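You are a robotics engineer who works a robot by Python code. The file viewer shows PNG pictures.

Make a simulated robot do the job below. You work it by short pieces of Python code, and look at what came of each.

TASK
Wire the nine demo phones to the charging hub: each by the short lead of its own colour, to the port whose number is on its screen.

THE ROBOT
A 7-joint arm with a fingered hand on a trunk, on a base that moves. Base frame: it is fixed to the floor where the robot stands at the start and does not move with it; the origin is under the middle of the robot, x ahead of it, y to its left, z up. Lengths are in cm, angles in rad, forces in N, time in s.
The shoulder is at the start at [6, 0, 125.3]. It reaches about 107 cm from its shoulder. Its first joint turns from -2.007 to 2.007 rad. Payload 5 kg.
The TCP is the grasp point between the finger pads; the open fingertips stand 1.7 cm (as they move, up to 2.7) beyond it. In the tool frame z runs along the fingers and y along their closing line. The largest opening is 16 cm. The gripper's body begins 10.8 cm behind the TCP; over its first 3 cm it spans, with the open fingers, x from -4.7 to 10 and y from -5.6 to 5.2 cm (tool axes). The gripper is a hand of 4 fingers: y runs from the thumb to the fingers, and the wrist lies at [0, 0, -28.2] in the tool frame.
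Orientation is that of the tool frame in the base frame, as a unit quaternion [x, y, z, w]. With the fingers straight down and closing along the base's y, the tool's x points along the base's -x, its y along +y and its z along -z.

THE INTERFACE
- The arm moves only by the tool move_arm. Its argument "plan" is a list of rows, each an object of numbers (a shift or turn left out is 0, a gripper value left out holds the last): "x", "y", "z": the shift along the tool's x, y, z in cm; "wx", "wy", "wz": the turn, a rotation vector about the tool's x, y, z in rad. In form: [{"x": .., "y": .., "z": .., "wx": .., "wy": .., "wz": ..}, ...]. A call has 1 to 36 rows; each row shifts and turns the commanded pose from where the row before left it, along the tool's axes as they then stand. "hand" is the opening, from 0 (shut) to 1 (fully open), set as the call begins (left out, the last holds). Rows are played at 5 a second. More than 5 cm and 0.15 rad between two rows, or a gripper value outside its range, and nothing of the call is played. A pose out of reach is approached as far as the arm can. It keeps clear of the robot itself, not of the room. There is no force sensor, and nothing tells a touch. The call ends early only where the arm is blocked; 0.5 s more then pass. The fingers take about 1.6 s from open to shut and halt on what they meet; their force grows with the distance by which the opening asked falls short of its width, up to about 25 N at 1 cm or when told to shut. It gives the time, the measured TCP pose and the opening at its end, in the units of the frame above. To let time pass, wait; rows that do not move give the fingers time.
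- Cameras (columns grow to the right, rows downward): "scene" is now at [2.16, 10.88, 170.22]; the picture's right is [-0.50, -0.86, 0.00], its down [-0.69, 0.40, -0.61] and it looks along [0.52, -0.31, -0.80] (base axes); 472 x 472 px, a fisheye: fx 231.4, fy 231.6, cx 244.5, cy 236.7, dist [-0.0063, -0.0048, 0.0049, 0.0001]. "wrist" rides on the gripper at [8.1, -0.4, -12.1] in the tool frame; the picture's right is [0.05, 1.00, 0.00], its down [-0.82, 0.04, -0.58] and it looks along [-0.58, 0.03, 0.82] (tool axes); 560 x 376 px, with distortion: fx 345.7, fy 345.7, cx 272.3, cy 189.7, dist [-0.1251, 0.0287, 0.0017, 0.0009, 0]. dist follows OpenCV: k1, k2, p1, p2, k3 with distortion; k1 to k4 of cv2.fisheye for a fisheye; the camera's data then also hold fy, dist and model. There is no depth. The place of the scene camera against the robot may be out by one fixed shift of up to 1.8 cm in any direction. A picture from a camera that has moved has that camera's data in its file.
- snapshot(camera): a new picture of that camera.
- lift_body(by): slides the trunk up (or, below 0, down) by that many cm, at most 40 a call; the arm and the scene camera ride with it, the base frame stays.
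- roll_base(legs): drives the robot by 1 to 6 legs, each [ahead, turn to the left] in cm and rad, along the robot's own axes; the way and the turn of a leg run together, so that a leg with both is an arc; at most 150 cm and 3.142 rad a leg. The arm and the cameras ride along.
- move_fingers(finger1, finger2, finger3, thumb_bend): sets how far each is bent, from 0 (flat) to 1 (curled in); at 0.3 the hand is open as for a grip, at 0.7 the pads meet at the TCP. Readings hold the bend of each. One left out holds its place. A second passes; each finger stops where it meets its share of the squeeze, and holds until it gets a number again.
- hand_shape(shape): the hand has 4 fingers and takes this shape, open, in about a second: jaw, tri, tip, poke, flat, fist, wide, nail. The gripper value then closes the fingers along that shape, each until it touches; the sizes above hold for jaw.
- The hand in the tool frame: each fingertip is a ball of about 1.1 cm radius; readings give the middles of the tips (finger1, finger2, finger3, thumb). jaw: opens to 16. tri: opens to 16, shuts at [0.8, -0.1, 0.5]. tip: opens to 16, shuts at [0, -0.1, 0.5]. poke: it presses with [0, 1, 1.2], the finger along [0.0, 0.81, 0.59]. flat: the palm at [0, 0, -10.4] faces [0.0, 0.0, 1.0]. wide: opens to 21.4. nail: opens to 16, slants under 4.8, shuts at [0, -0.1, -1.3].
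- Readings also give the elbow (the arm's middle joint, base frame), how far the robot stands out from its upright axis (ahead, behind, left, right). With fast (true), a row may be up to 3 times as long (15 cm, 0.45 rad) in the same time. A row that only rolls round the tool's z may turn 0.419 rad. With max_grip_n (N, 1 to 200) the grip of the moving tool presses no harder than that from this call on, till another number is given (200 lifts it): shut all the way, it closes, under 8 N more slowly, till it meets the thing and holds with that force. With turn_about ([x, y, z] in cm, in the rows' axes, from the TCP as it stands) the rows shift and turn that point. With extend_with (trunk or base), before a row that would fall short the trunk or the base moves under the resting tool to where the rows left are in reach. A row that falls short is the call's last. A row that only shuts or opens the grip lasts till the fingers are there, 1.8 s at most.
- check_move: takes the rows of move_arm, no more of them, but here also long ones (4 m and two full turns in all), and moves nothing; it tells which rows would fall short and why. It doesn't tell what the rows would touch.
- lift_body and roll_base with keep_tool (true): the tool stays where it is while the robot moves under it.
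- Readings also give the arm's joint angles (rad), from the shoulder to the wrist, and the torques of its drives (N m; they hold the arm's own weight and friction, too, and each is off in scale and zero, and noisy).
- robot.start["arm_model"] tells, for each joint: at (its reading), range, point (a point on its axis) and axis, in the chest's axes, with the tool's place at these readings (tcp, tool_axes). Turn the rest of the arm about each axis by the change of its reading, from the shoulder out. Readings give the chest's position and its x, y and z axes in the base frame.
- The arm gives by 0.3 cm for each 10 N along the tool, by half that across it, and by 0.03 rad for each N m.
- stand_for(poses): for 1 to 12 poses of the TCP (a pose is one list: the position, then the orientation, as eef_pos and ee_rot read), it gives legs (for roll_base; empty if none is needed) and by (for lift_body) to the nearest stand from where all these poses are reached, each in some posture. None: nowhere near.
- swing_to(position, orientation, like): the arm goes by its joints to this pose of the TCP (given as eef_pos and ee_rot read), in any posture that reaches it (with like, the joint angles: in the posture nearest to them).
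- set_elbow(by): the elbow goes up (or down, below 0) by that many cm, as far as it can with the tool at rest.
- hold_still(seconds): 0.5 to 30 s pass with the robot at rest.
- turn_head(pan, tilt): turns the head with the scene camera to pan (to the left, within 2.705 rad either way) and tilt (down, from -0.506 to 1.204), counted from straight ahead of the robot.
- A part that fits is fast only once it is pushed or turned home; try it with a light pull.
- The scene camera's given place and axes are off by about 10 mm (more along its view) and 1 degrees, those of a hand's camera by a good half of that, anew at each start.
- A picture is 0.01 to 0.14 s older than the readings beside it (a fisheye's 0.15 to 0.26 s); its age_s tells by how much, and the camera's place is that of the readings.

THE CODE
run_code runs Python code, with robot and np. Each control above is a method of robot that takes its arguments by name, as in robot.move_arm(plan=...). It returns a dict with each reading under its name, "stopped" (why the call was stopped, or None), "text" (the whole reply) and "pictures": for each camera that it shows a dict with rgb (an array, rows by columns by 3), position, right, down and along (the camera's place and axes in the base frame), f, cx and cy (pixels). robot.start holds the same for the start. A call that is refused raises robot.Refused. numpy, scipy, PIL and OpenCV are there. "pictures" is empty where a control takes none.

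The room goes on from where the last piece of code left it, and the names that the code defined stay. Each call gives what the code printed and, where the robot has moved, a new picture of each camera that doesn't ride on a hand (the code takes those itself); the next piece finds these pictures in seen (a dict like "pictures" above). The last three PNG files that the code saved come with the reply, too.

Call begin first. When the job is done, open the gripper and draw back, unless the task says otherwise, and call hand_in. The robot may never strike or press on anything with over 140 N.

Request:
begin()

```text
The code runs in /workdir/runs/start0.
clock: 0.0
eef_pos: [32.93, -38.64, 118.0]
ee_rot: [0.0, 1.0, 0.0, 0.0]
gripper_width: 15.99
shape: jaw
bend: [0.3, 0.3, 0.3, 0.3]
fingertips: [[2.99, 9.01, 0.7], [0.04, 9.01, 0.81], [-3.0, 9.0, 0.6], [-0.03, -9.17, 0.35]]
joint angles: [1.67, 0.26, 0.808, 1.909, -0.562, 1.246, -2.688]
joint torques: [0.29, -14.21, 0.96, -11.06, 0.12, 0.11, -0.14]
elbow: [7.54, -13.08, 161.99]
trunk travel left (down, up): [-86.2, 12.8]
robot x, y, heading: [0.04, 0.4, 0.0]
stands out: [39.4, 30.2, 34.5, 49.5]
chest position: [-0.09, -0.06, 125.28]
chest axes: [[1.0, 0.0, 0.0], [0.0, 1.0, 0.0001], [0.0, -0.0001, 1.0]]
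head pan, tilt: [-0.529, 0.922]
at 0 s; pictures: scene
```

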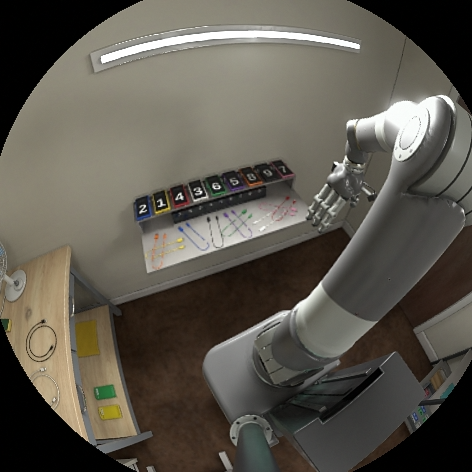

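```python
import numpy as np, cv2
from PIL import Image
s=robot.start
for k,v in s.items():
    if k!='pictures': print(k,v)
for k,p in s['pictures'].items():
    print(k,{a:b for a,b in p.items() if a!='rgb'})
im=s['pictures']['scene']['rgb']
Image.fromarray(im[140:300,120:340]).resize((1320,960),Image.BICUBIC).save('a.png')
w=robot.snapshot(camera='wrist')
print(w.keys())
p=w['pictures']['wrist']
print({a:b for a,b in p.items() if a!='rgb'})
Image.fromarray(p['rgb']).save('b.png')
```

```text
stopped None
text clock: 0.0
eef_pos: [32.93, -38.64, 118.0]
ee_rot: [0.0, 1.0, 0.0, 0.0]
gripper_width: 15.99
shape: jaw
bend: [0.3, 0.3, 0.3, 0.3]
fingertips: [[2.99, 9.01, 0.7], [0.04, 9.01, 0.81], [-3.0, 9.0, 0.6], [-0.03, -9.17, 0.35]]
joint angles: [1.67, 0.26, 0.808, 1.909, -0.562, 1.246, -2.688]
joint torques: [0.29, -14.21, 0.96, -11.06, 0.12, 0.11, -0.14]
elbow: [7.54, -13.08, 161.99]
trunk travel left (down, up): [-86.2, 12.8]
robot x, y, heading: [0.04, 0.4, 0.0]
stands out: [39.4, 30.2, 34.5, 49.5]
chest position: [-0.09, -0.06, 125.28]
chest axes: [[1.0, 0.0, 0.0], [0.0, 1.0, 0.0001], [0.0, -0.0001, 1.0]]
head pan, tilt: [-0.529, 0.922]
clock 0.0
eef_pos [32.93, -38.64, 118.0]
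ee_rot [0.0, 1.0, 0.0, 0.0]
gripper_width 15.99
shape jaw
bend [0.3, 0.3, 0.3, 0.3]
fingertips [[2.99, 9.01, 0.7], [0.04, 9.01, 0.81], [-3.0, 9.0, 0.6], [-0.03, -9.17, 0.35]]
joint angles [1.67, 0.26, 0.808, 1.909, -0.562, 1.246, -2.688]
joint torques [0.29, -14.21, 0.96, -11.06, 0.12, 0.11, -0.14]
elbow [7.54, -13.08, 161.99]
trunk travel left (down, up) [-86.2, 12.8]
robot x, y, heading [0.04, 0.4, 0.0]
stands out [39.4, 30.2, 34.5, 49.5]
chest position [-0.09, -0.06, 125.28]
chest axes [[1.0, 0.0, 0.0], [0.0, 1.0, 0.0001], [0.0, -0.0001, 1.0]]
head pan, tilt [-0.529, 0.922]
arm_model {'at': [1.66976, 0.26093, 0.80826, 1.90939, -0.5613, 1.24651, -2.68746], 'range': [[-1.95477, 1.95477], [-0.31416, 2.70526], [-2.56563, 2.56563], [0.03491, 2.56563], [-2.86234, 2.86234], [-2.86234, 2.86234], [-3.00197, 3.00197]], 'point': [[6.0, 0.01, -9.99], [6.0, 0.01, 0.01], [5.7, -2.97, 11.22], [7.6, -12.83, 36.68], [16.22, -22.41, 33.9], [32.93, -38.67, 20.83], [32.92, -38.68, 13.83]], 'axis': [[0.0, -0.0001, -1.0], [0.9951, -0.0987, 0.0], [-0.0255, -0.2566, 0.9662], [0.7564, 0.627, 0.1865], [0.6249, -0.6085, -0.489], [0.7781, 0.3794, -0.5007], [-0.0004, -0.0005, -1.0]], 'slides': [False, False, False, False, False, False, False], 'tcp': [32.92, -38.69, -7.34], 'tool_axes': [[-1.0, 0.0003, 0.0004], [0.0003, 1.0, -0.0005], [-0.0004, -0.0005, -1.0]]}
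scene {'position': array([  2.16,  10.88, 170.22]), 'right': array([-0.5045, -0.8634,  0.    ]), 'down': array([-0.6873,  0.4017, -0.6052]), 'along': array([ 0.5225, -0.3053, -0.7961]), 'f': 231.4, 'cx': 244.5, 'cy': 236.7, 'fy': 231.6, 'dist': array([-0.0063, -0.0048,  0.0049,  0.0001]), 'model': 'fisheye', 'age_s': 0.164}
wrist {'position': array([ 24.61, -39.17, 130.07]), 'right': array([-5.200e-02,  9.987e-01, -1.000e-04]), 'down': array([0.8162, 0.0425, 0.5762]), 'along': array([ 0.5755,  0.0299, -0.8172]), 'f': 345.7, 'cx': 272.3, 'cy': 189.7, 'fy': 345.7, 'dist': array([-0.1251,  0.0287,  0.0017,  0.0009,  0.    ]), 'model': 'radial', 'age_s': 0.013}
dict_keys(['stopped', 'text', 'taken', 'pictures'])
{'position': array([ 24.61, -39.17, 130.07]), 'right': array([-5.200e-02,  9.987e-01, -1.000e-04]), 'down': array([0.8162, 0.0425, 0.5762]), 'along': array([ 0.5755,  0.0299, -0.8172]), 'f': 345.7, 'cx': 272.3, 'cy': 189.7, 'fy': 345.7, 'dist': array([-0.1251,  0.0287,  0.0017,  0.0009,  0.    ]), 'model': 'radial', 'age_s': 0.013}
at 0 s; pictures: a.png, b.png
```

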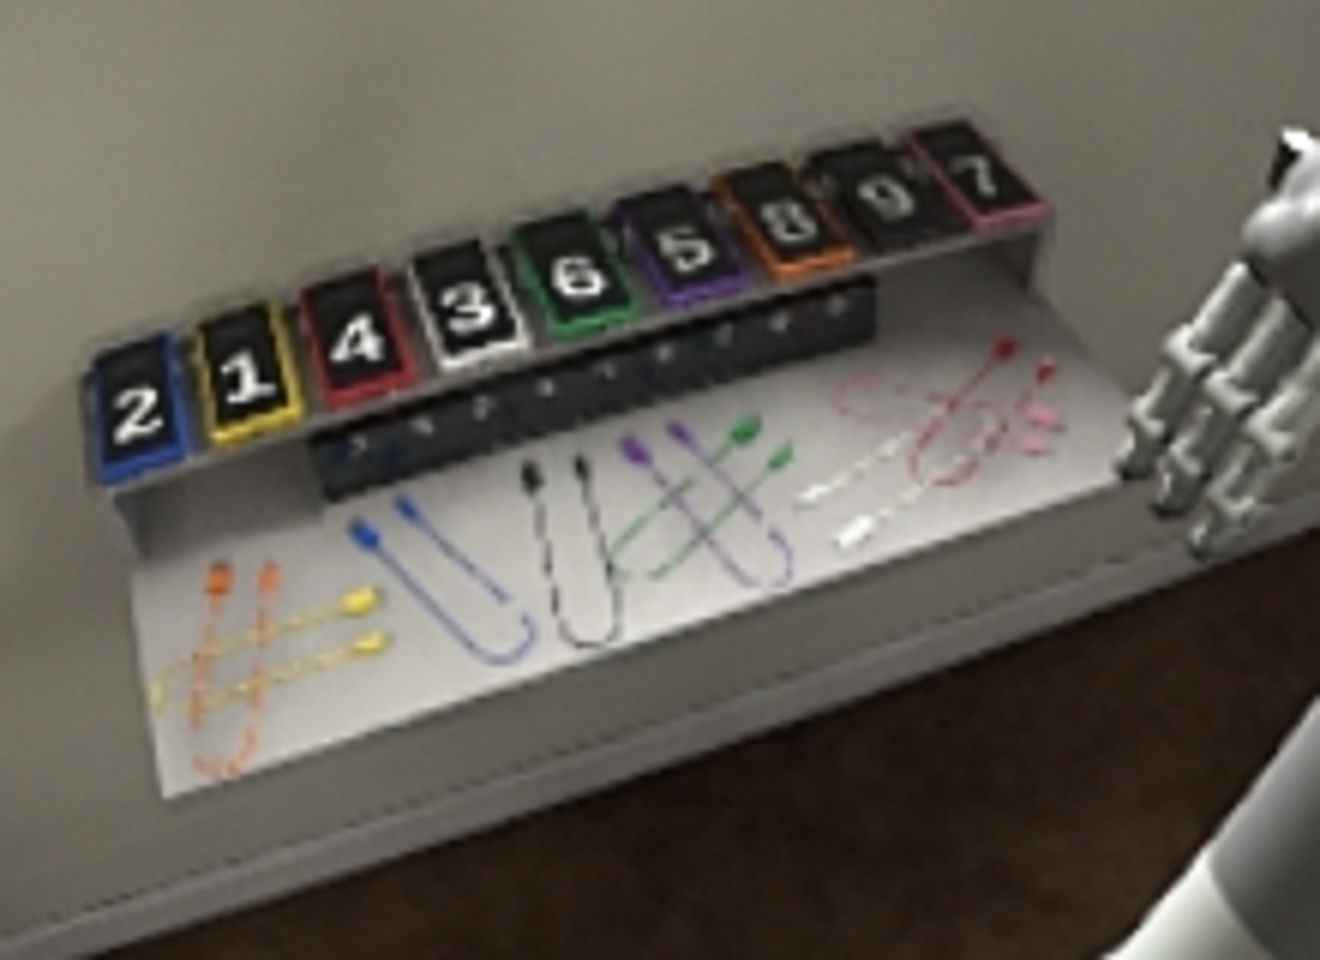

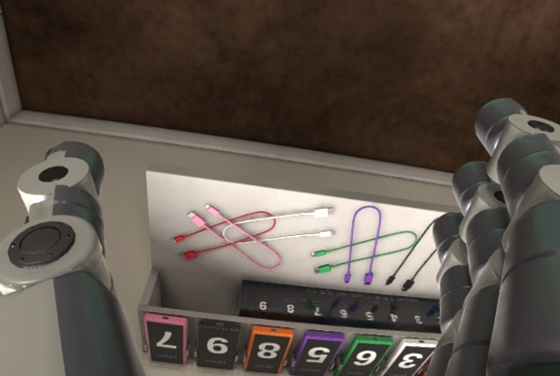

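```python
import time, pickle
from scipy.spatial.transform import Rotation as Rot
from scipy.optimize import least_squares
np.set_printoptions(precision=3,suppress=True,linewidth=150)
lib='''
import numpy as np, cv2
from PIL import Image
from scipy.spatial.transform import Rotation as Rot
def Kmat(p): return np.array([[p['f'],0,p['cx']],[0,p.get('fy',p['f']),p['cy']],[0,0,1.]])
def Rcam(p):
    R=np.array([p['right'],p['down'],p['along']]).T
    u,s,vt=np.linalg.svd(R); return u@vt
def rays(p,uv):
    uv=np.array(uv,float).reshape(-1,1,2)
    if p['model']=='fisheye':
        n=cv2.fisheye.undistortPoints(uv,Kmat(p),np.array(p['dist'],float)).reshape(-1,2)
    else:
        n=cv2.undistortPointsIter(uv,Kmat(p),np.array(p['dist'],float),None,None,(3,50,1e-9)).reshape(-1,2)
    d=np.c_[n,np.ones(len(n))]@Rcam(p).T
    return d/np.linalg.norm(d,axis=1)[:,None]
def proj(p,X):
    X=np.array(X,float).reshape(-1,3)
    c=(X-p['position'])@Rcam(p)
    if p['model']=='fisheye':
        uv,_=cv2.fisheye.projectPoints(c.reshape(-1,1,3),np.zeros(3),np.zeros(3),Kmat(p),np.array(p['dist'],float))
    else:
        uv,_=cv2.projectPoints(c.reshape(-1,1,3),np.zeros(3),np.zeros(3),Kmat(p),np.array(p['dist'],float))
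    return uv.reshape(-1,2)
def tri(obs):
    A=np.zeros((3,3));b=np.zeros(3)
    for p,uv in obs:
        d=rays(p,uv)[0];M=np.eye(3)-np.outer(d,d);A+=M;b+=M@p['position']
    X=np.linalg.solve(A,b)
    return X,[np.round(proj(p,X)[0]-np.array(uv),1) for p,uv in obs]
def onplane(p,uv,val,ax=2):
    d=rays(p,uv);t=(val-p['position'][ax])/d[:,ax]
    return p['position']+d*t[:,None]
'''
open('lib0.py','w').write(lib); exec(lib)
S0=s['pictures']['scene']; W0=p
def s2(u,v): return (120+(u+.5)/6-.5,140+(v+.5)/6-.5)
for n,a,b in [('red small',s2(1045,368),(179,239)),('red big',s2(1005,348),(191,255)),('greenbig',s2(747,432),(323,269)),('purple big',s2(634,448),(369,278)),('7',s2(980,178),(168,340)),('8',s2(787,220),(268,351)),('6',s2(578,277),(365,357)),('whitebig',s2(853,533),(322,213))]:
    print(n,tri([(S0,a),(W0,b)]))
```

```text
red small (array([ 60.245, -51.074,  92.664]), [array([-0. , -0.6]), array([ 0.8, -1.9])])
red big (array([ 63.804, -49.654,  92.502]), [array([-0. , -0.4]), array([ 0.6, -1.3])])
greenbig (array([ 69.117, -27.947,  89.21 ]), [array([-0.1, -1. ]), array([ 0.7, -2.6])])
purple big (array([ 71.957, -19.192,  88.974]), [array([-0. , -0.3]), array([ 0.2, -0.7])])
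7 (array([ 73.224, -52.661, 102.137]), [array([-0.2,  0.7]), array([-1.5,  2.2])])
8 (array([ 78.409, -37.178, 100.126]), [array([-0.1,  0.4]), array([-0.5,  1.1])])
6 (array([ 81.763, -19.895,  99.106]), [array([-0. ,  0.3]), array([-0.3,  0.9])])
whitebig (array([ 56.569, -29.812,  88.915]), [array([-0.4, -1.6]), array([ 1. , -5.1])])
at 0 s; pictures: none, as the robot has not moved
```

```python
lib='''
import pickle,os
ST={'r':None}
def upd(r):
    if 'eef_pos' in r: ST['r']=r
    if r.get('stopped'): print('STOPPED:',r['stopped'])
    return r
def pose():
    r=ST['r']; return np.array(r['eef_pos'],float),Rot.from_quat(r['ee_rot']).as_matrix()
def rows_to(p0,R0,p1,R1,step=4.0,astep=0.13,n=None):
    rv=Rot.from_matrix(R0.T@R1).as_rotvec()
    if n is None: n=int(max(1,np.ceil(np.linalg.norm(p1-p0)/step),np.ceil(np.linalg.norm(rv)/astep)))
    rows=[];R=R0.copy()
    for i in range(n):
        d=R.T@((p1-p0)/n); w=rv/n
        rows.append(dict(x=float(d[0]),y=float(d[1]),z=float(d[2]),wx=float(w[0]),wy=float(w[1]),wz=float(w[2])))
        R=R@Rot.from_rotvec(w).as_matrix()
    return rows
def play(rows,**kw):
    r=None
    for i in range(0,len(rows),36):
        r=upd(robot.move_arm(plan=rows[i:i+36],**kw))
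        if r.get('stopped'): break
    return r
def goto(p1,R1=None,step=4.0,astep=0.13,**kw):
    p0,R0=pose()
    if R1 is None: R1=R0
    p1=np.array(p1,float)
    r=play(rows_to(p0,R0,p1,R1,step,astep),**kw)
    p,R=pose()
    e=np.linalg.norm(p-p1); a=np.linalg.norm(Rot.from_matrix(R.T@R1).as_rotvec())
    if e>0.4 or a>0.03: print('goto err',np.round(p-p1,2),round(a,3))
    return r
def Rz(a): return Rot.from_euler('z',a).as_matrix()
def Ry(a): return Rot.from_euler('y',a).as_matrix()
def Rx(a): return Rot.from_euler('x',a).as_matrix()
RD=np.diag([-1.,1,-1])
SHOTS=[]
def snap(cam='wrist'):
    p=robot.snapshot(camera=cam)['pictures'][cam]
    p['tcp'],p['Rt']=pose(); p['id']=len(SHOTS); p['r']={k:v for k,v in ST['r'].items() if k!='pictures'}
    SHOTS.append(p); return p
def show(p,name='a.png',box=None,sc=2,flip=False):
    im=p['rgb'] if isinstance(p,dict) else p
    if box is not None: im=im[box[1]:box[3],box[0]:box[2]]
    im=cv2.resize(im,None,fx=sc,fy=sc,interpolation=cv2.INTER_CUBIC)
    if flip: im=im[::-1,::-1]
    Image.fromarray(np.ascontiguousarray(im)).save(name)
def st():
    r=ST['r']; print({k:r[k] for k in ['clock','eef_pos','gripper_width','bend','joint angles','elbow']})
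'''
open('lib1.py','w').write(lib); exec(lib)
upd(robot.start)
R1=Rz(-0.25)@RD
goto([50,-35,118],R1); st()
a=snap(); show(a,'a.png',flip=True)
goto([55,-15,118],R1); st()
b=snap(); show(b,'b.png',flip=True)
goto([60,5,118],R1); st()
c=snap(); show(c,'c.png',flip=True)
print(ST['r']['text'])
```

```text
{'clock': 1.5, 'eef_pos': [50.04, -34.81, 117.74], 'gripper_width': 15.99, 'bend': [0.3, 0.3, 0.3, 0.3], 'joint angles': [1.201, 0.503, 0.719, 1.599, -0.75, 1.398, -2.121], 'elbow': [16.05, -18.88, 157.83]}
{'clock': 3.2, 'eef_pos': [54.83, -15.21, 118.07], 'gripper_width': 15.99, 'bend': [0.3, 0.3, 0.3, 0.3], 'joint angles': [0.986, 0.386, 0.846, 1.784, -0.693, 1.311, -1.721], 'elbow': [17.45, -12.41, 160.2]}
{'clock': 4.9, 'eef_pos': [59.87, 5.02, 118.32], 'gripper_width': 15.99, 'bend': [0.3, 0.3, 0.3, 0.3], 'joint angles': [0.569, 0.478, 0.871, 1.679, -0.789, 1.377, -1.307], 'elbow': [24.66, -8.42, 158.56]}
clock: 4.9
eef_pos: [59.87, 5.02, 118.32]
ee_rot: [0.124, 0.992, -0.001, 0.003]
gripper_width: 15.99
shape: jaw
bend: [0.3, 0.3, 0.3, 0.3]
fingertips: [[3.08, 9.04, 0.66], [-0.01, 9.0, 0.61], [-3.06, 8.98, 0.64], [-0.03, -9.17, 0.35]]
joint angles: [0.569, 0.478, 0.871, 1.679, -0.789, 1.377, -1.307]
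joint torques: [0.37, -19.13, 3.71, -10.92, 0.21, -0.04, -0.22]
elbow: [24.66, -8.42, 158.56]
joints allow a turn about the tool's z of: [4.538, -1.92]
trunk travel left (down, up): [-86.2, 12.8]
robot x, y, heading: [0.04, 0.4, 0.0]
stands out: [66.4, 30.2, 34.5, 34.5]
chest position: [-0.09, -0.07, 125.25]
chest axes: [[1.0, 0.0, 0.0], [0.0, 1.0, 0.0002], [0.0, -0.0002, 1.0]]
head pan, tilt: [-0.529, 0.922]
at 5 s; pictures: scene, a.png, b.png, c.png
```

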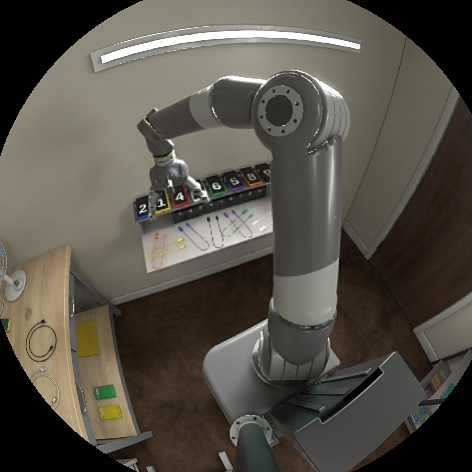

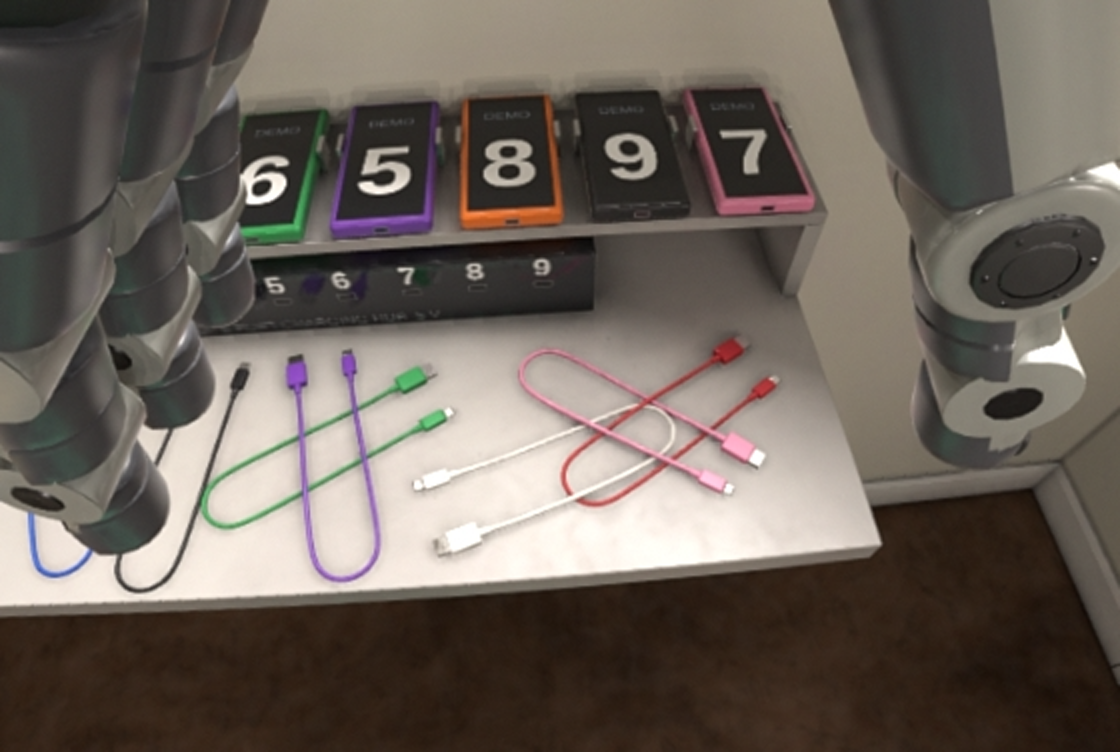

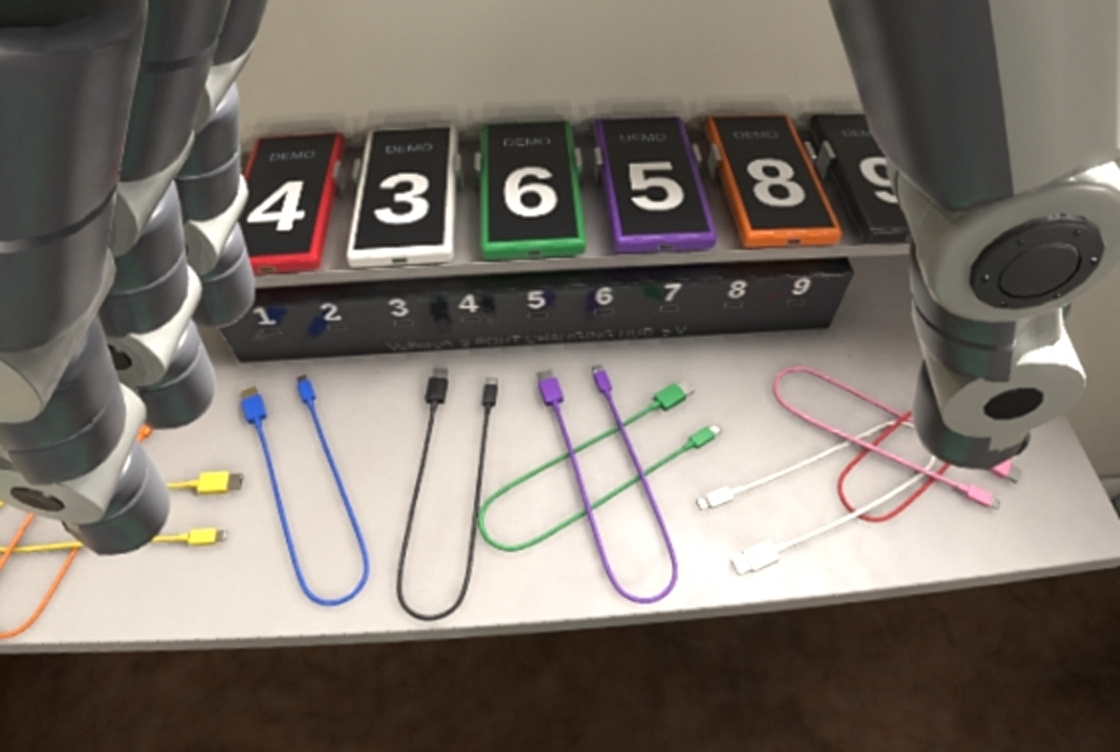

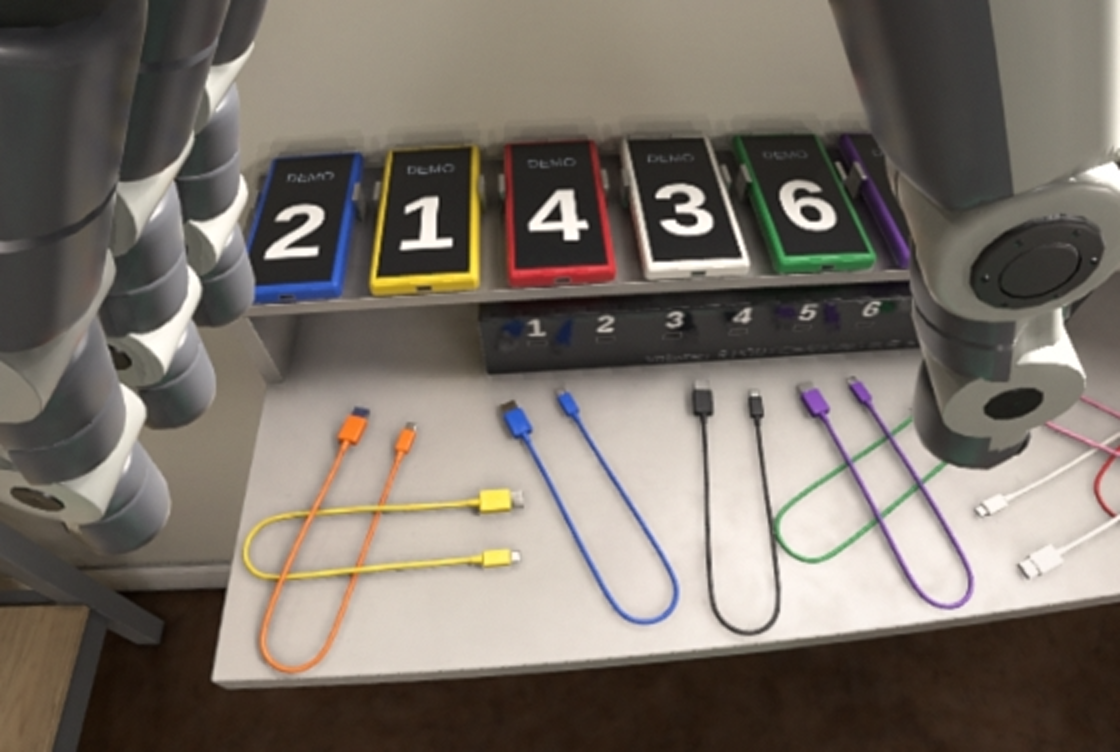

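```python
def fl(U,V,sc=2): return (559-((U+.5)/sc-.5),375-((V+.5)/sc-.5))
A,B,C=SHOTS[:3]
pts={
'ph5':[(A,(380,231)),(B,(665,245))],
'ph8':[(A,(513,222)),(B,(794,242))],
'ph3':[(B,(401,261)),(C,(698,274))],
'ph6':[(B,(534,254)),(C,(827,268))],
'ph4':[(B,(268,269)),(C,(563,280))],
'h9':[(A,(543,285)),(B,(798,303))],
'h8':[(A,(477,289)),(B,(735,306))],
'h7':[(A,(410,293)),(B,(671,309))],
'h6':[(A,(346,297)),(B,(604,313)),(C,(866,326))],
'h5':[(A,(281,301)),(B,(538,316)),(C,(804,329))],
'h2':[(B,(337,328)),(C,(606,339))],
'h1':[(B,(272,332)),(C,(536,343))],
'pbig':[(A,(297,375)),(B,(550,391)),(C,(815,403))],
'psm':[(A,(349,365)),(B,(601,380)),(C,(861,392))],
'wbig':[(A,(463,538)),(B,(762,557)),(C,(1044,560))],
'ybig':[(B,(212,482)),(C,(495,500))],
'hubBR':[(A,(594,308)),(B,(828,328))],
'hubBL':[(B,(240,361)),(C,(487,374))],
'hubTR':[(A,(594,239)),(B,(851,260))],
}
P={}
for k,v in pts.items():
    P[k],e=tri([(q,fl(*uv)) for q,uv in v]); print(k,P[k],e)
d=P['h1']-P['h9'];print(np.arctan2(-d[0],d[1]),np.linalg.norm(d))
d=P['ph4']-P['ph8'];print(np.arctan2(-d[0],d[1]),np.linalg.norm(d))
```

```text
ph5 [ 80.263 -26.8    95.626] [array([0. , 1.3]), array([ 0.1, -1.3])]
ph8 [ 79.153 -36.306  95.473] [array([-0. ,  0.6]), array([ 0. , -0.6])]
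ph3 [82.448 -8.323 95.787] [array([-0. ,  0.1]), array([ 0. , -0.1])]
ph6 [ 81.289 -17.564  95.791] [array([-0. ,  0.3]), array([ 0. , -0.3])]
ph4 [83.39   0.968 96.061] [array([0. , 0.2]), array([ 0. , -0.2])]
h9 [ 78.484 -38.141  89.05 ] [array([-0. ,  0.7]), array([ 0. , -0.7])]
h8 [ 79.083 -32.959  89.113] [array([-0. ,  0.7]), array([ 0. , -0.7])]
h7 [ 79.464 -27.747  89.451] [array([-0. ,  0.8]), array([ 0. , -0.8])]
h6 [ 80.353 -22.648  89.216] [array([0.1, 0.8]), array([-0.2, -0.3]), array([ 0.1, -0.6])]
h5 [ 80.932 -17.513  89.344] [array([-0.1,  0.8]), array([ 0.1, -0.3]), array([-0. , -0.5])]
h2 [82.809 -2.144 89.517] [array([-0. ,  0.5]), array([ 0. , -0.5])]
h1 [83.681  3.053 89.234] [array([-0. ,  0.4]), array([ 0. , -0.4])]
pbig [ 76.388 -17.644  85.554] [array([0.3, 1.2]), array([-0.5, -0.4]), array([ 0.3, -0.8])]
psm [ 76.643 -21.803  85.476] [array([0.4, 1.4]), array([-0.7, -0.6]), array([ 0.4, -0.8])]
wbig [ 60.366 -29.278  85.447] [array([-0.3,  1.3]), array([0.4, 0.1]), array([-0.3, -1.4])]
ybig [72.802  7.882 86.472] [array([-0.1,  0.5]), array([ 0. , -0.5])]
hubBR [ 78.943 -42.477  84.48 ] [array([-0.,  0.]), array([ 0., -0.])]
hubBL [84.293  7.06  85.553] [array([-0.,  0.]), array([ 0., -0.])]
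hubTR [ 79.841 -42.516  91.851] [array([-0. ,  0.4]), array([ 0. , -0.4])]
-0.12549195603584895 41.520519847226154
-0.11318917117794806 37.51850104346634
at 5 s; pictures: none, as the robot has not moved
```

```python
goto([45,-10,122],RD)
r=upd(robot.roll_base(legs=[[0,-0.7],[13,0],[0,0.58]]))
print(r['text'])
r=upd(robot.hand_shape(shape='nail'))
print(r['fingertips'],r['bend'],r['gripper_width'])
for h in [0.3,0.16,0.1,0.0]:
    r=play([{}],hand=h)
    print(h,r['fingertips'],r['bend'],r['gripper_width'])
    if h==0.16: show(snap(),'a.png',flip=True)
show(snap(),'b.png',flip=True)
```

```text
goto err [ 0.23 -0.37 -0.14] 0.011
clock: 11.3
eef_pos: [54.02, -22.95, 121.84]
ee_rot: [0.05, 0.999, 0.003, -0.001]
gripper_width: 15.99
shape: jaw
bend: [0.3, 0.3, 0.3, 0.3]
fingertips: [[3.08, 9.04, 0.66], [-0.01, 9.0, 0.61], [-3.06, 8.98, 0.64], [-0.03, -9.17, 0.35]]
joint angles: [1.162, -0.014, 0.897, 2.042, -0.349, 1.312, -2.211]
joint torques: [0.57, -7.69, -1.77, -11.46, 0.28, 0.1, -0.2]
elbow: [19.84, -9.69, 164.02]
trunk travel left (down, up): [-86.2, 12.8]
robot x, y, heading: [10.16, -8.31, -0.1]
stands out: [51.8, 30.2, 34.5, 34.5]
chest position: [10.06, -8.41, 125.19]
chest axes: [[0.995, -0.0994, 0.0], [0.0994, 0.995, 0.0002], [0.0, -0.0002, 1.0]]
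head pan, tilt: [-0.529, 0.922]
[[3.04, 12.3, -1.41], [-0.01, 9.0, 0.61], [-3.08, 12.27, -1.35], [-0.04, -9.36, 0.36]] [0.03, 0.3, 0.03, 0.24] 15.99
0.3 [[2.96, 12.42, -1.41], [0.07, 3.45, -1.22], [-2.96, 12.39, -1.38], [-0.04, -3.6, -1.18]] [0.02, 0.62, 0.02, 0.46] 4.91
0.16 [[2.99, 12.22, -1.27], [0.02, 2.23, -1.19], [-3.05, 12.25, -1.36], [0.02, -2.6, -1.41]] [0.03, 0.7, 0.03, 0.54] 2.46
0.1 [[2.89, 12.37, -1.39], [-0.08, 1.71, -1.25], [-3.05, 12.35, -1.37], [0.01, -2.1, -1.37]] [0.02, 0.72, 0.02, 0.56] 1.51
0.0 [[3.01, 12.12, -1.26], [-0.01, 0.57, -1.19], [-2.97, 12.24, -1.23], [0.02, -1.1, -1.42]] [0.04, 0.76, 0.04, 0.85] 0.02
at 19 s; pictures: scene, a.png, b.png
```

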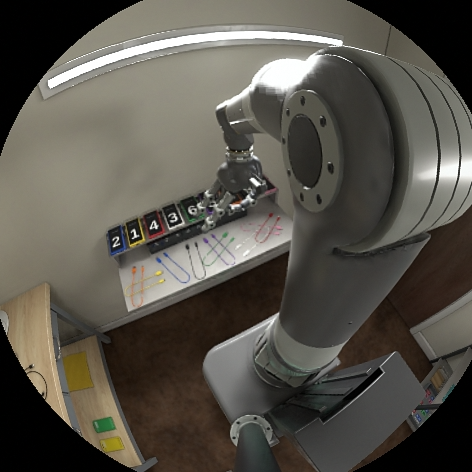

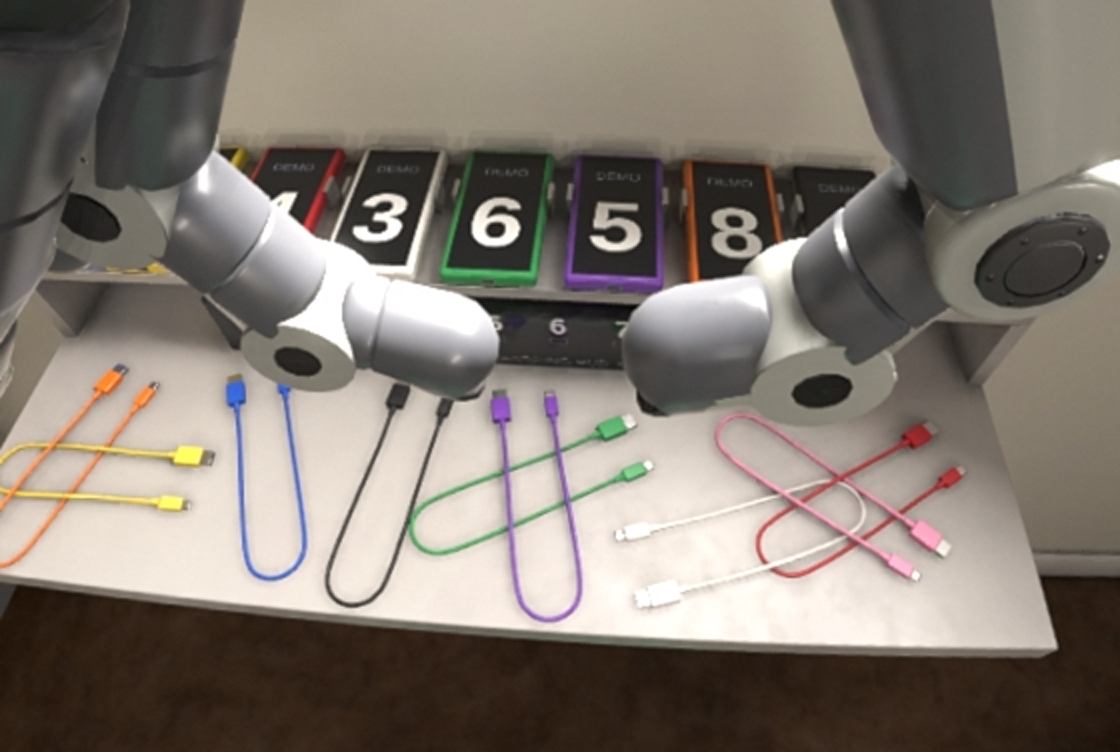

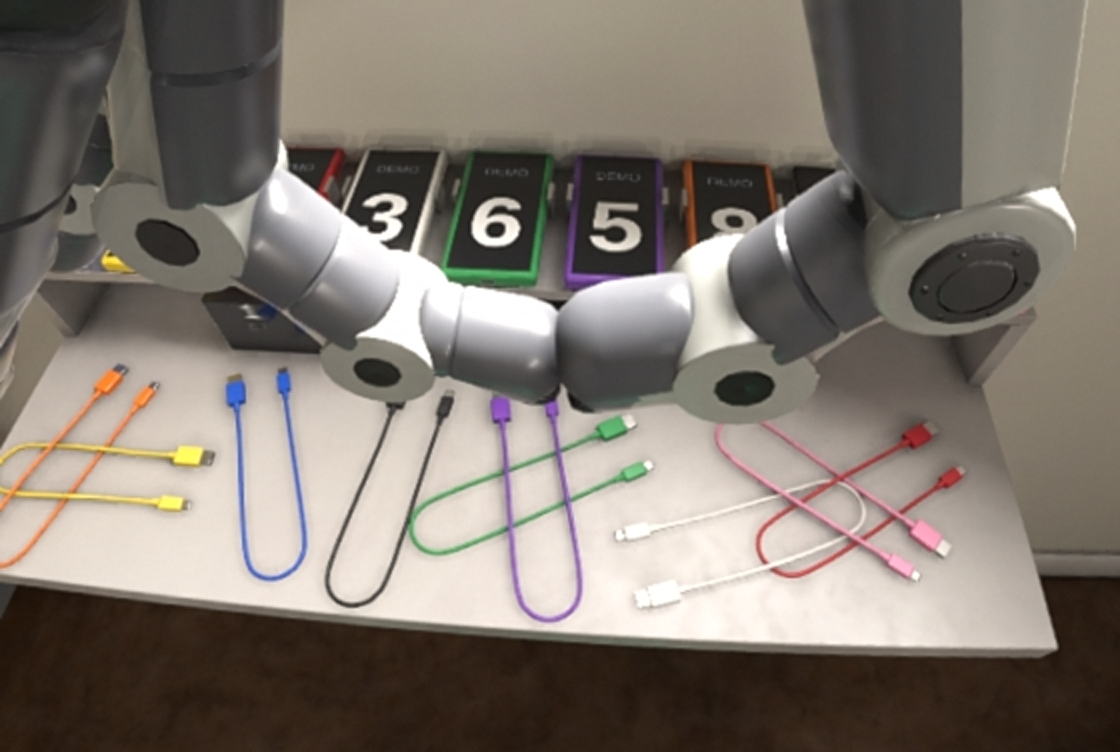

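```python
r=play([{}],hand=0.2)
for b in [0.2,0.5,0.7,0.85,1.0]:
    r=upd(robot.move_fingers(finger1=b,finger3=b))
    print(b,r['fingertips'],r['bend'],r['gripper_width'],r['shape'])
show(snap(),'a.png',flip=True)
print(seen['scene']['position'])
```

```text
0.2 [[2.98, 10.39, -0.01], [0.03, 2.66, -1.15], [-2.98, 10.48, 0.05], [-0.05, -2.88, -1.31]] [0.19, 0.67, 0.19, 0.52] 12.24 fingers
0.5 [[2.99, 7.33, 0.9], [0.03, 2.66, -1.15], [-2.97, 7.78, 0.98], [0.12, -2.84, -1.31]] [0.38, 0.67, 0.36, 0.45] 9.55 fingers
0.7 [[3.04, 2.73, 0.89], [0.03, 2.66, -1.15], [-2.96, 2.79, 0.88], [0.04, -2.78, -1.38]] [0.61, 0.67, 0.6, 0.45] 5.16 fingers
0.85 [[2.99, -1.08, -0.95], [0.03, 2.66, -1.15], [-3.05, -1.05, -0.99], [0.04, -2.78, -1.38]] [0.81, 0.67, 0.8, 0.45] 2.01 fingers
1.0 [[3.07, -2.59, -3.33], [0.03, 2.66, -1.15], [-3.06, -2.6, -3.22], [0.04, -2.78, -1.38]] [0.92, 0.67, 0.92, 0.53] 2.06 fingers
[ 13.35   2.26 170.2 ]
at 26 s; pictures: scene, a.png
```

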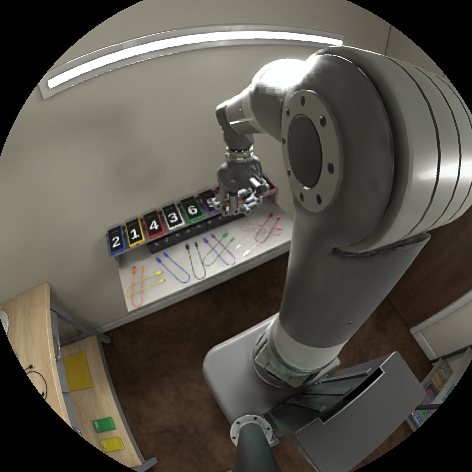

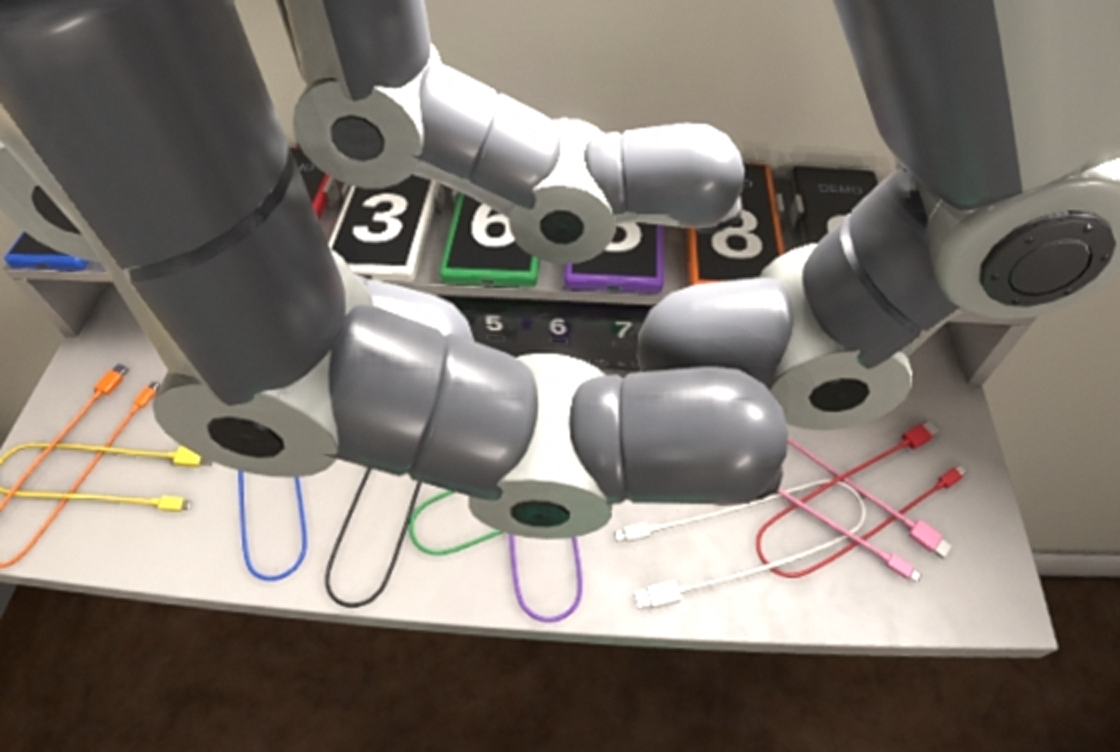

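```python
r=upd(robot.hand_shape(shape='wide'))
print(r['fingertips'])
YAW=-0.12
O=np.array([81.0,-17.5,85.0])
RS=Rz(YAW)
def Wp(x,y,z): return O+RS@np.array([x,y,z],float)
def Sp(X): return (np.array(X)-O)@RS
def Rtool(tilt=0,yaw=0,roll=0,flip=False):
    # tilt>0: fingers point toward the heading; yaw about vertical; in shelf frame
    R=RS@Rz(yaw)@Rx(roll)@Ry(-tilt)@RD
    if flip: R=R@Rz(np.pi)
    return R
print(Rtool(0.5)[:,2])
goto(Wp(-14,0,18),Rtool(0.0)); st()
a=snap(); show(a,'a.png',flip=True)
goto(Wp(-10,0,12),Rtool(0.5)); st()
a=snap(); show(a,'b.png',flip=True)
goto(Wp(-8,-20,12),Rtool(0.5)); st()
a=snap(); show(a,'c.png',flip=True)
```

```text
[[3.02, 11.01, -0.66], [-0.03, 11.65, -0.98], [-3.04, 11.05, -0.61], [-0.05, -11.62, -1.28]]
[ 0.476 -0.057 -0.878]
{'clock': 29.5, 'eef_pos': [66.97, -15.62, 103.04], 'gripper_width': 21.36, 'bend': [0.08, 0.09, 0.08, 0.0], 'joint angles': [0.6, 0.618, 0.716, 1.897, -0.798, 0.976, -1.408], 'elbow': [36.65, -22.92, 155.12]}
{'clock': 31.9, 'eef_pos': [71.19, -16.44, 96.98], 'gripper_width': 21.36, 'bend': [0.08, 0.09, 0.08, 0.0], 'joint angles': [-0.042, 0.539, -0.089, 2.21, -0.384, -0.14, -1.115], 'elbow': [39.7, -10.69, 156.24]}
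{'clock': 33.4, 'eef_pos': [70.66, -36.38, 96.98], 'gripper_width': 21.36, 'bend': [0.08, 0.09, 0.08, 0.0], 'joint angles': [0.873, 0.698, 0.49, 1.997, -0.74, 0.108, -1.438], 'elbow': [32.87, -30.74, 152.66]}
at 33 s; pictures: scene, a.png, b.png, c.png
```

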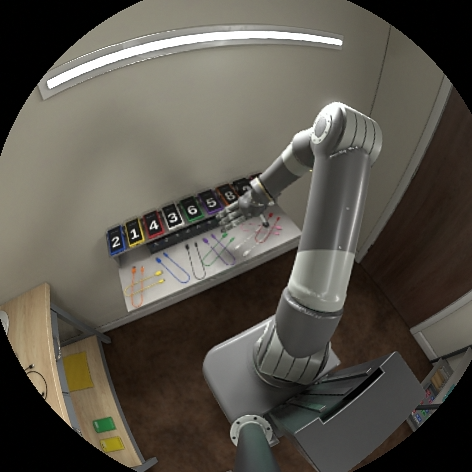

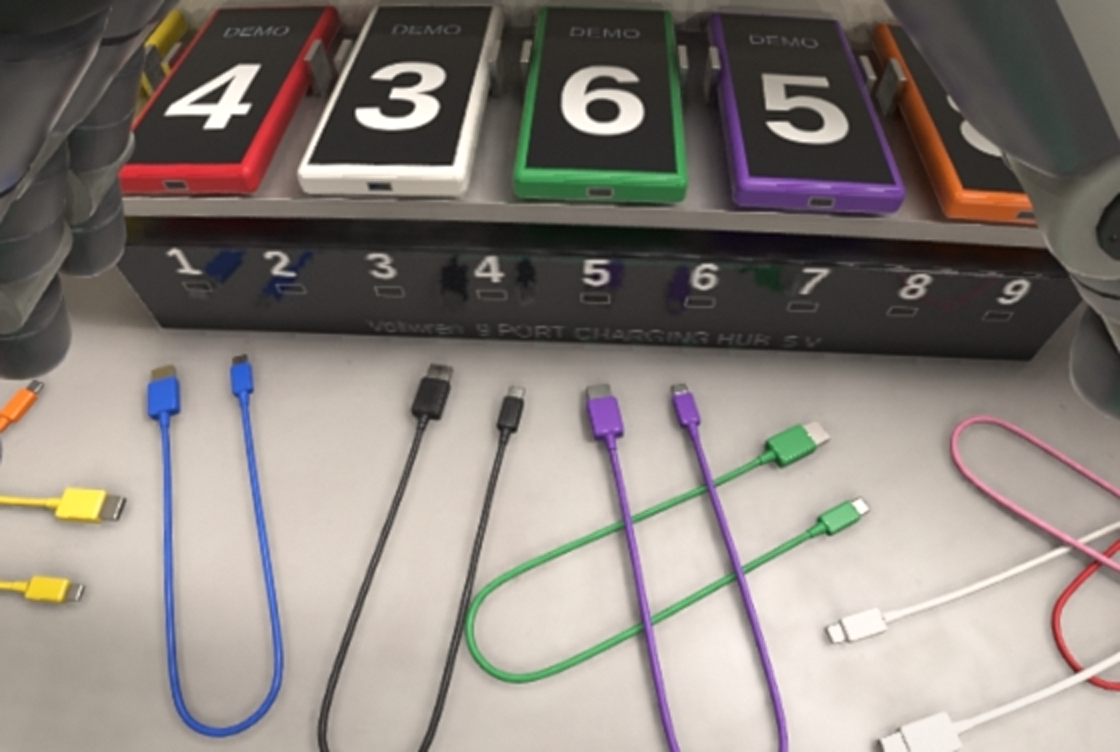

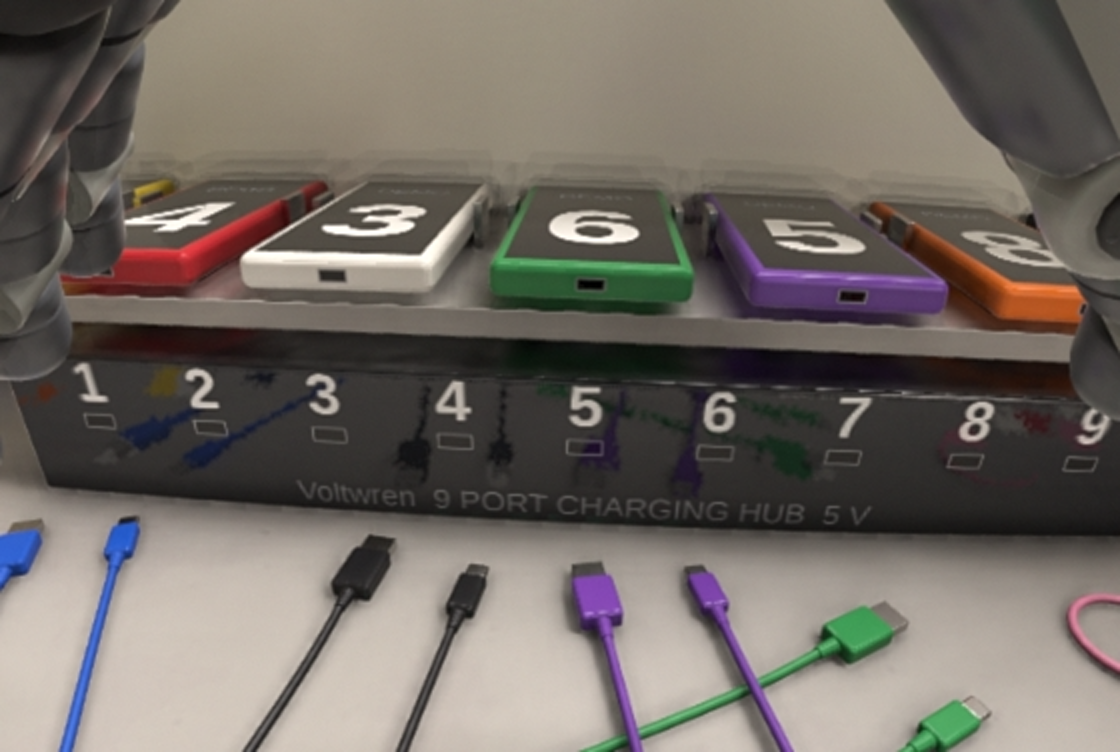

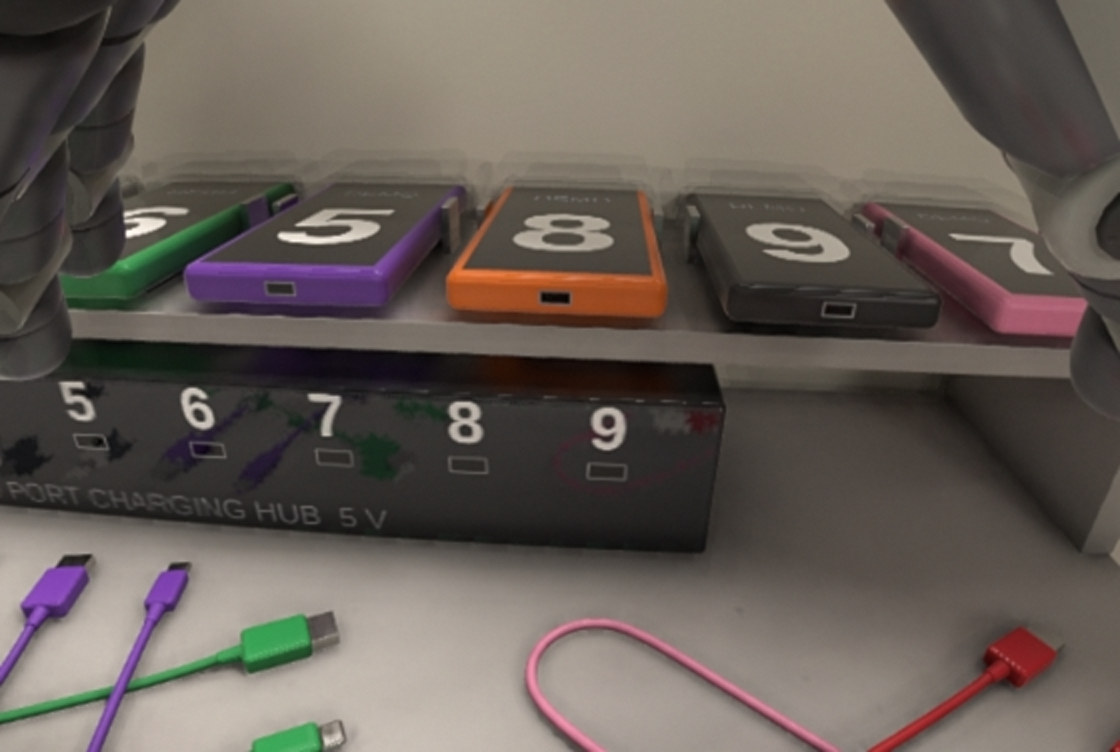

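```python
r=upd(robot.set_elbow(by=-15)); st()
i0=len(SHOTS)
plan=[((-8,-37,13),0.45,0),((-8,-28,13),0.45,0.0),((-8,-10,13),0.45,0),((-8,9,13),0.45,0),((-8,19,13),0.45,0),((-8,28,13),0.45,0),((-8,37,13),0.45,0),
((-8,28,18),0.0,0.0),((-8,20,18),0.0,-0.6),((-8,10,18),0.0,0.6),((-8,0,18),-0.1,0.0),((-8,-10,18),0.0,-0.7),((-8,-20,18),0.0,0.6),((-8,-30,18),0.0,0.0)]
for p_,t,y in plan:
    goto(Wp(*p_),Rtool(t,y)); a=snap(); print(a['id'],ST['r']['joint angles'], a['Rt'].T@(a['position']-a['tcp']), Rot.from_matrix(a['Rt'].T@Rcam(a)).as_rotvec())
def sheet(ids,name,cols=3,sc=1):
    ims=[np.ascontiguousarray(SHOTS[i]['rgb'][::-1,::-1]).copy() for i in ids]
    for i,im in zip(ids,ims): cv2.putText(im,str(i),(5,25),0,0.8,(255,255,0),2)
    while len(ims)%cols: ims.append(ims[0]*0)
    Image.fromarray(np.vstack([np.hstack(ims[i:i+cols]) for i in range(0,len(ims),cols)])).save(name)
sheet(range(i0,i0+7),'a.png');sheet(range(i0+7,len(SHOTS)),'b.png')
```

```text
{'clock': 35.8, 'eef_pos': [70.65, -36.42, 96.99], 'gripper_width': 21.36, 'bend': [0.08, 0.09, 0.08, 0.0], 'joint angles': [1.384, 1.196, 1.223, 1.997, -1.922, 0.826, -1.049], 'elbow': [22.97, -45.19, 138.12]}
9 [1.485, 1.274, 1.236, 1.642, -1.557, 0.901, -1.712] [  8.235  -0.45  -12.141] [-0.489 -0.467  1.468]
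10 [1.438, 1.196, 1.222, 1.843, -1.696, 0.852, -1.381] [  8.083  -0.483 -12.156] [-0.493 -0.463  1.468]
11 [1.203, 1.121, 1.234, 2.068, -1.958, 0.923, -0.827] [  8.423  -0.281 -12.157] [-0.488 -0.466  1.468]
12 [0.808, 1.127, 1.243, 2.093, -2.133, 1.127, -0.44] [  8.148  -0.369 -12.168] [-0.491 -0.467  1.467]
13 [0.569, 1.152, 1.236, 2.005, -2.15, 1.237, -0.347] [  8.251  -0.374 -12.029] [-0.492 -0.465  1.466]
14 [0.335, 1.189, 1.22, 1.859, -2.135, 1.321, -0.318] [  8.133  -0.302 -11.933] [-0.491 -0.466  1.466]
15 [0.113, 1.23, 1.197, 1.674, -2.128, 1.389, -0.325] [  8.207  -0.249 -12.235] [-0.492 -0.466  1.467]
16 [0.264, 1.204, 1.286, 1.435, -1.644, 1.62, -0.969] [  8.154  -0.32  -12.12 ] [-0.493 -0.469  1.468]
17 [0.461, 1.187, 1.319, 1.567, -1.653, 1.6, -0.412] [  8.238  -0.474 -12.091] [-0.492 -0.466  1.469]
18 [0.668, 1.148, 1.319, 1.658, -1.614, 1.555, -1.731] [  8.065  -0.186 -12.25 ] [-0.486 -0.465  1.464]
19 [0.785, 1.15, 1.274, 1.573, -1.567, 1.653, -1.405] [  8.136  -0.384 -12.016] [-0.49  -0.463  1.469]
20 [0.997, 1.14, 1.295, 1.642, -1.592, 1.538, -0.773] [  8.316  -0.4   -12.119] [-0.491 -0.465  1.466]
21 [1.105, 1.141, 1.26, 1.55, -1.573, 1.539, -2.295] [  8.168  -0.391 -12.197] [-0.491 -0.466  1.468]
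22 [1.15, 1.168, 1.204, 1.374, -1.559, 1.581, -1.925] [  8.237  -0.427 -12.121] [-0.491 -0.468  1.464]
at 56 s; pictures: scene, a.png, b.png
```

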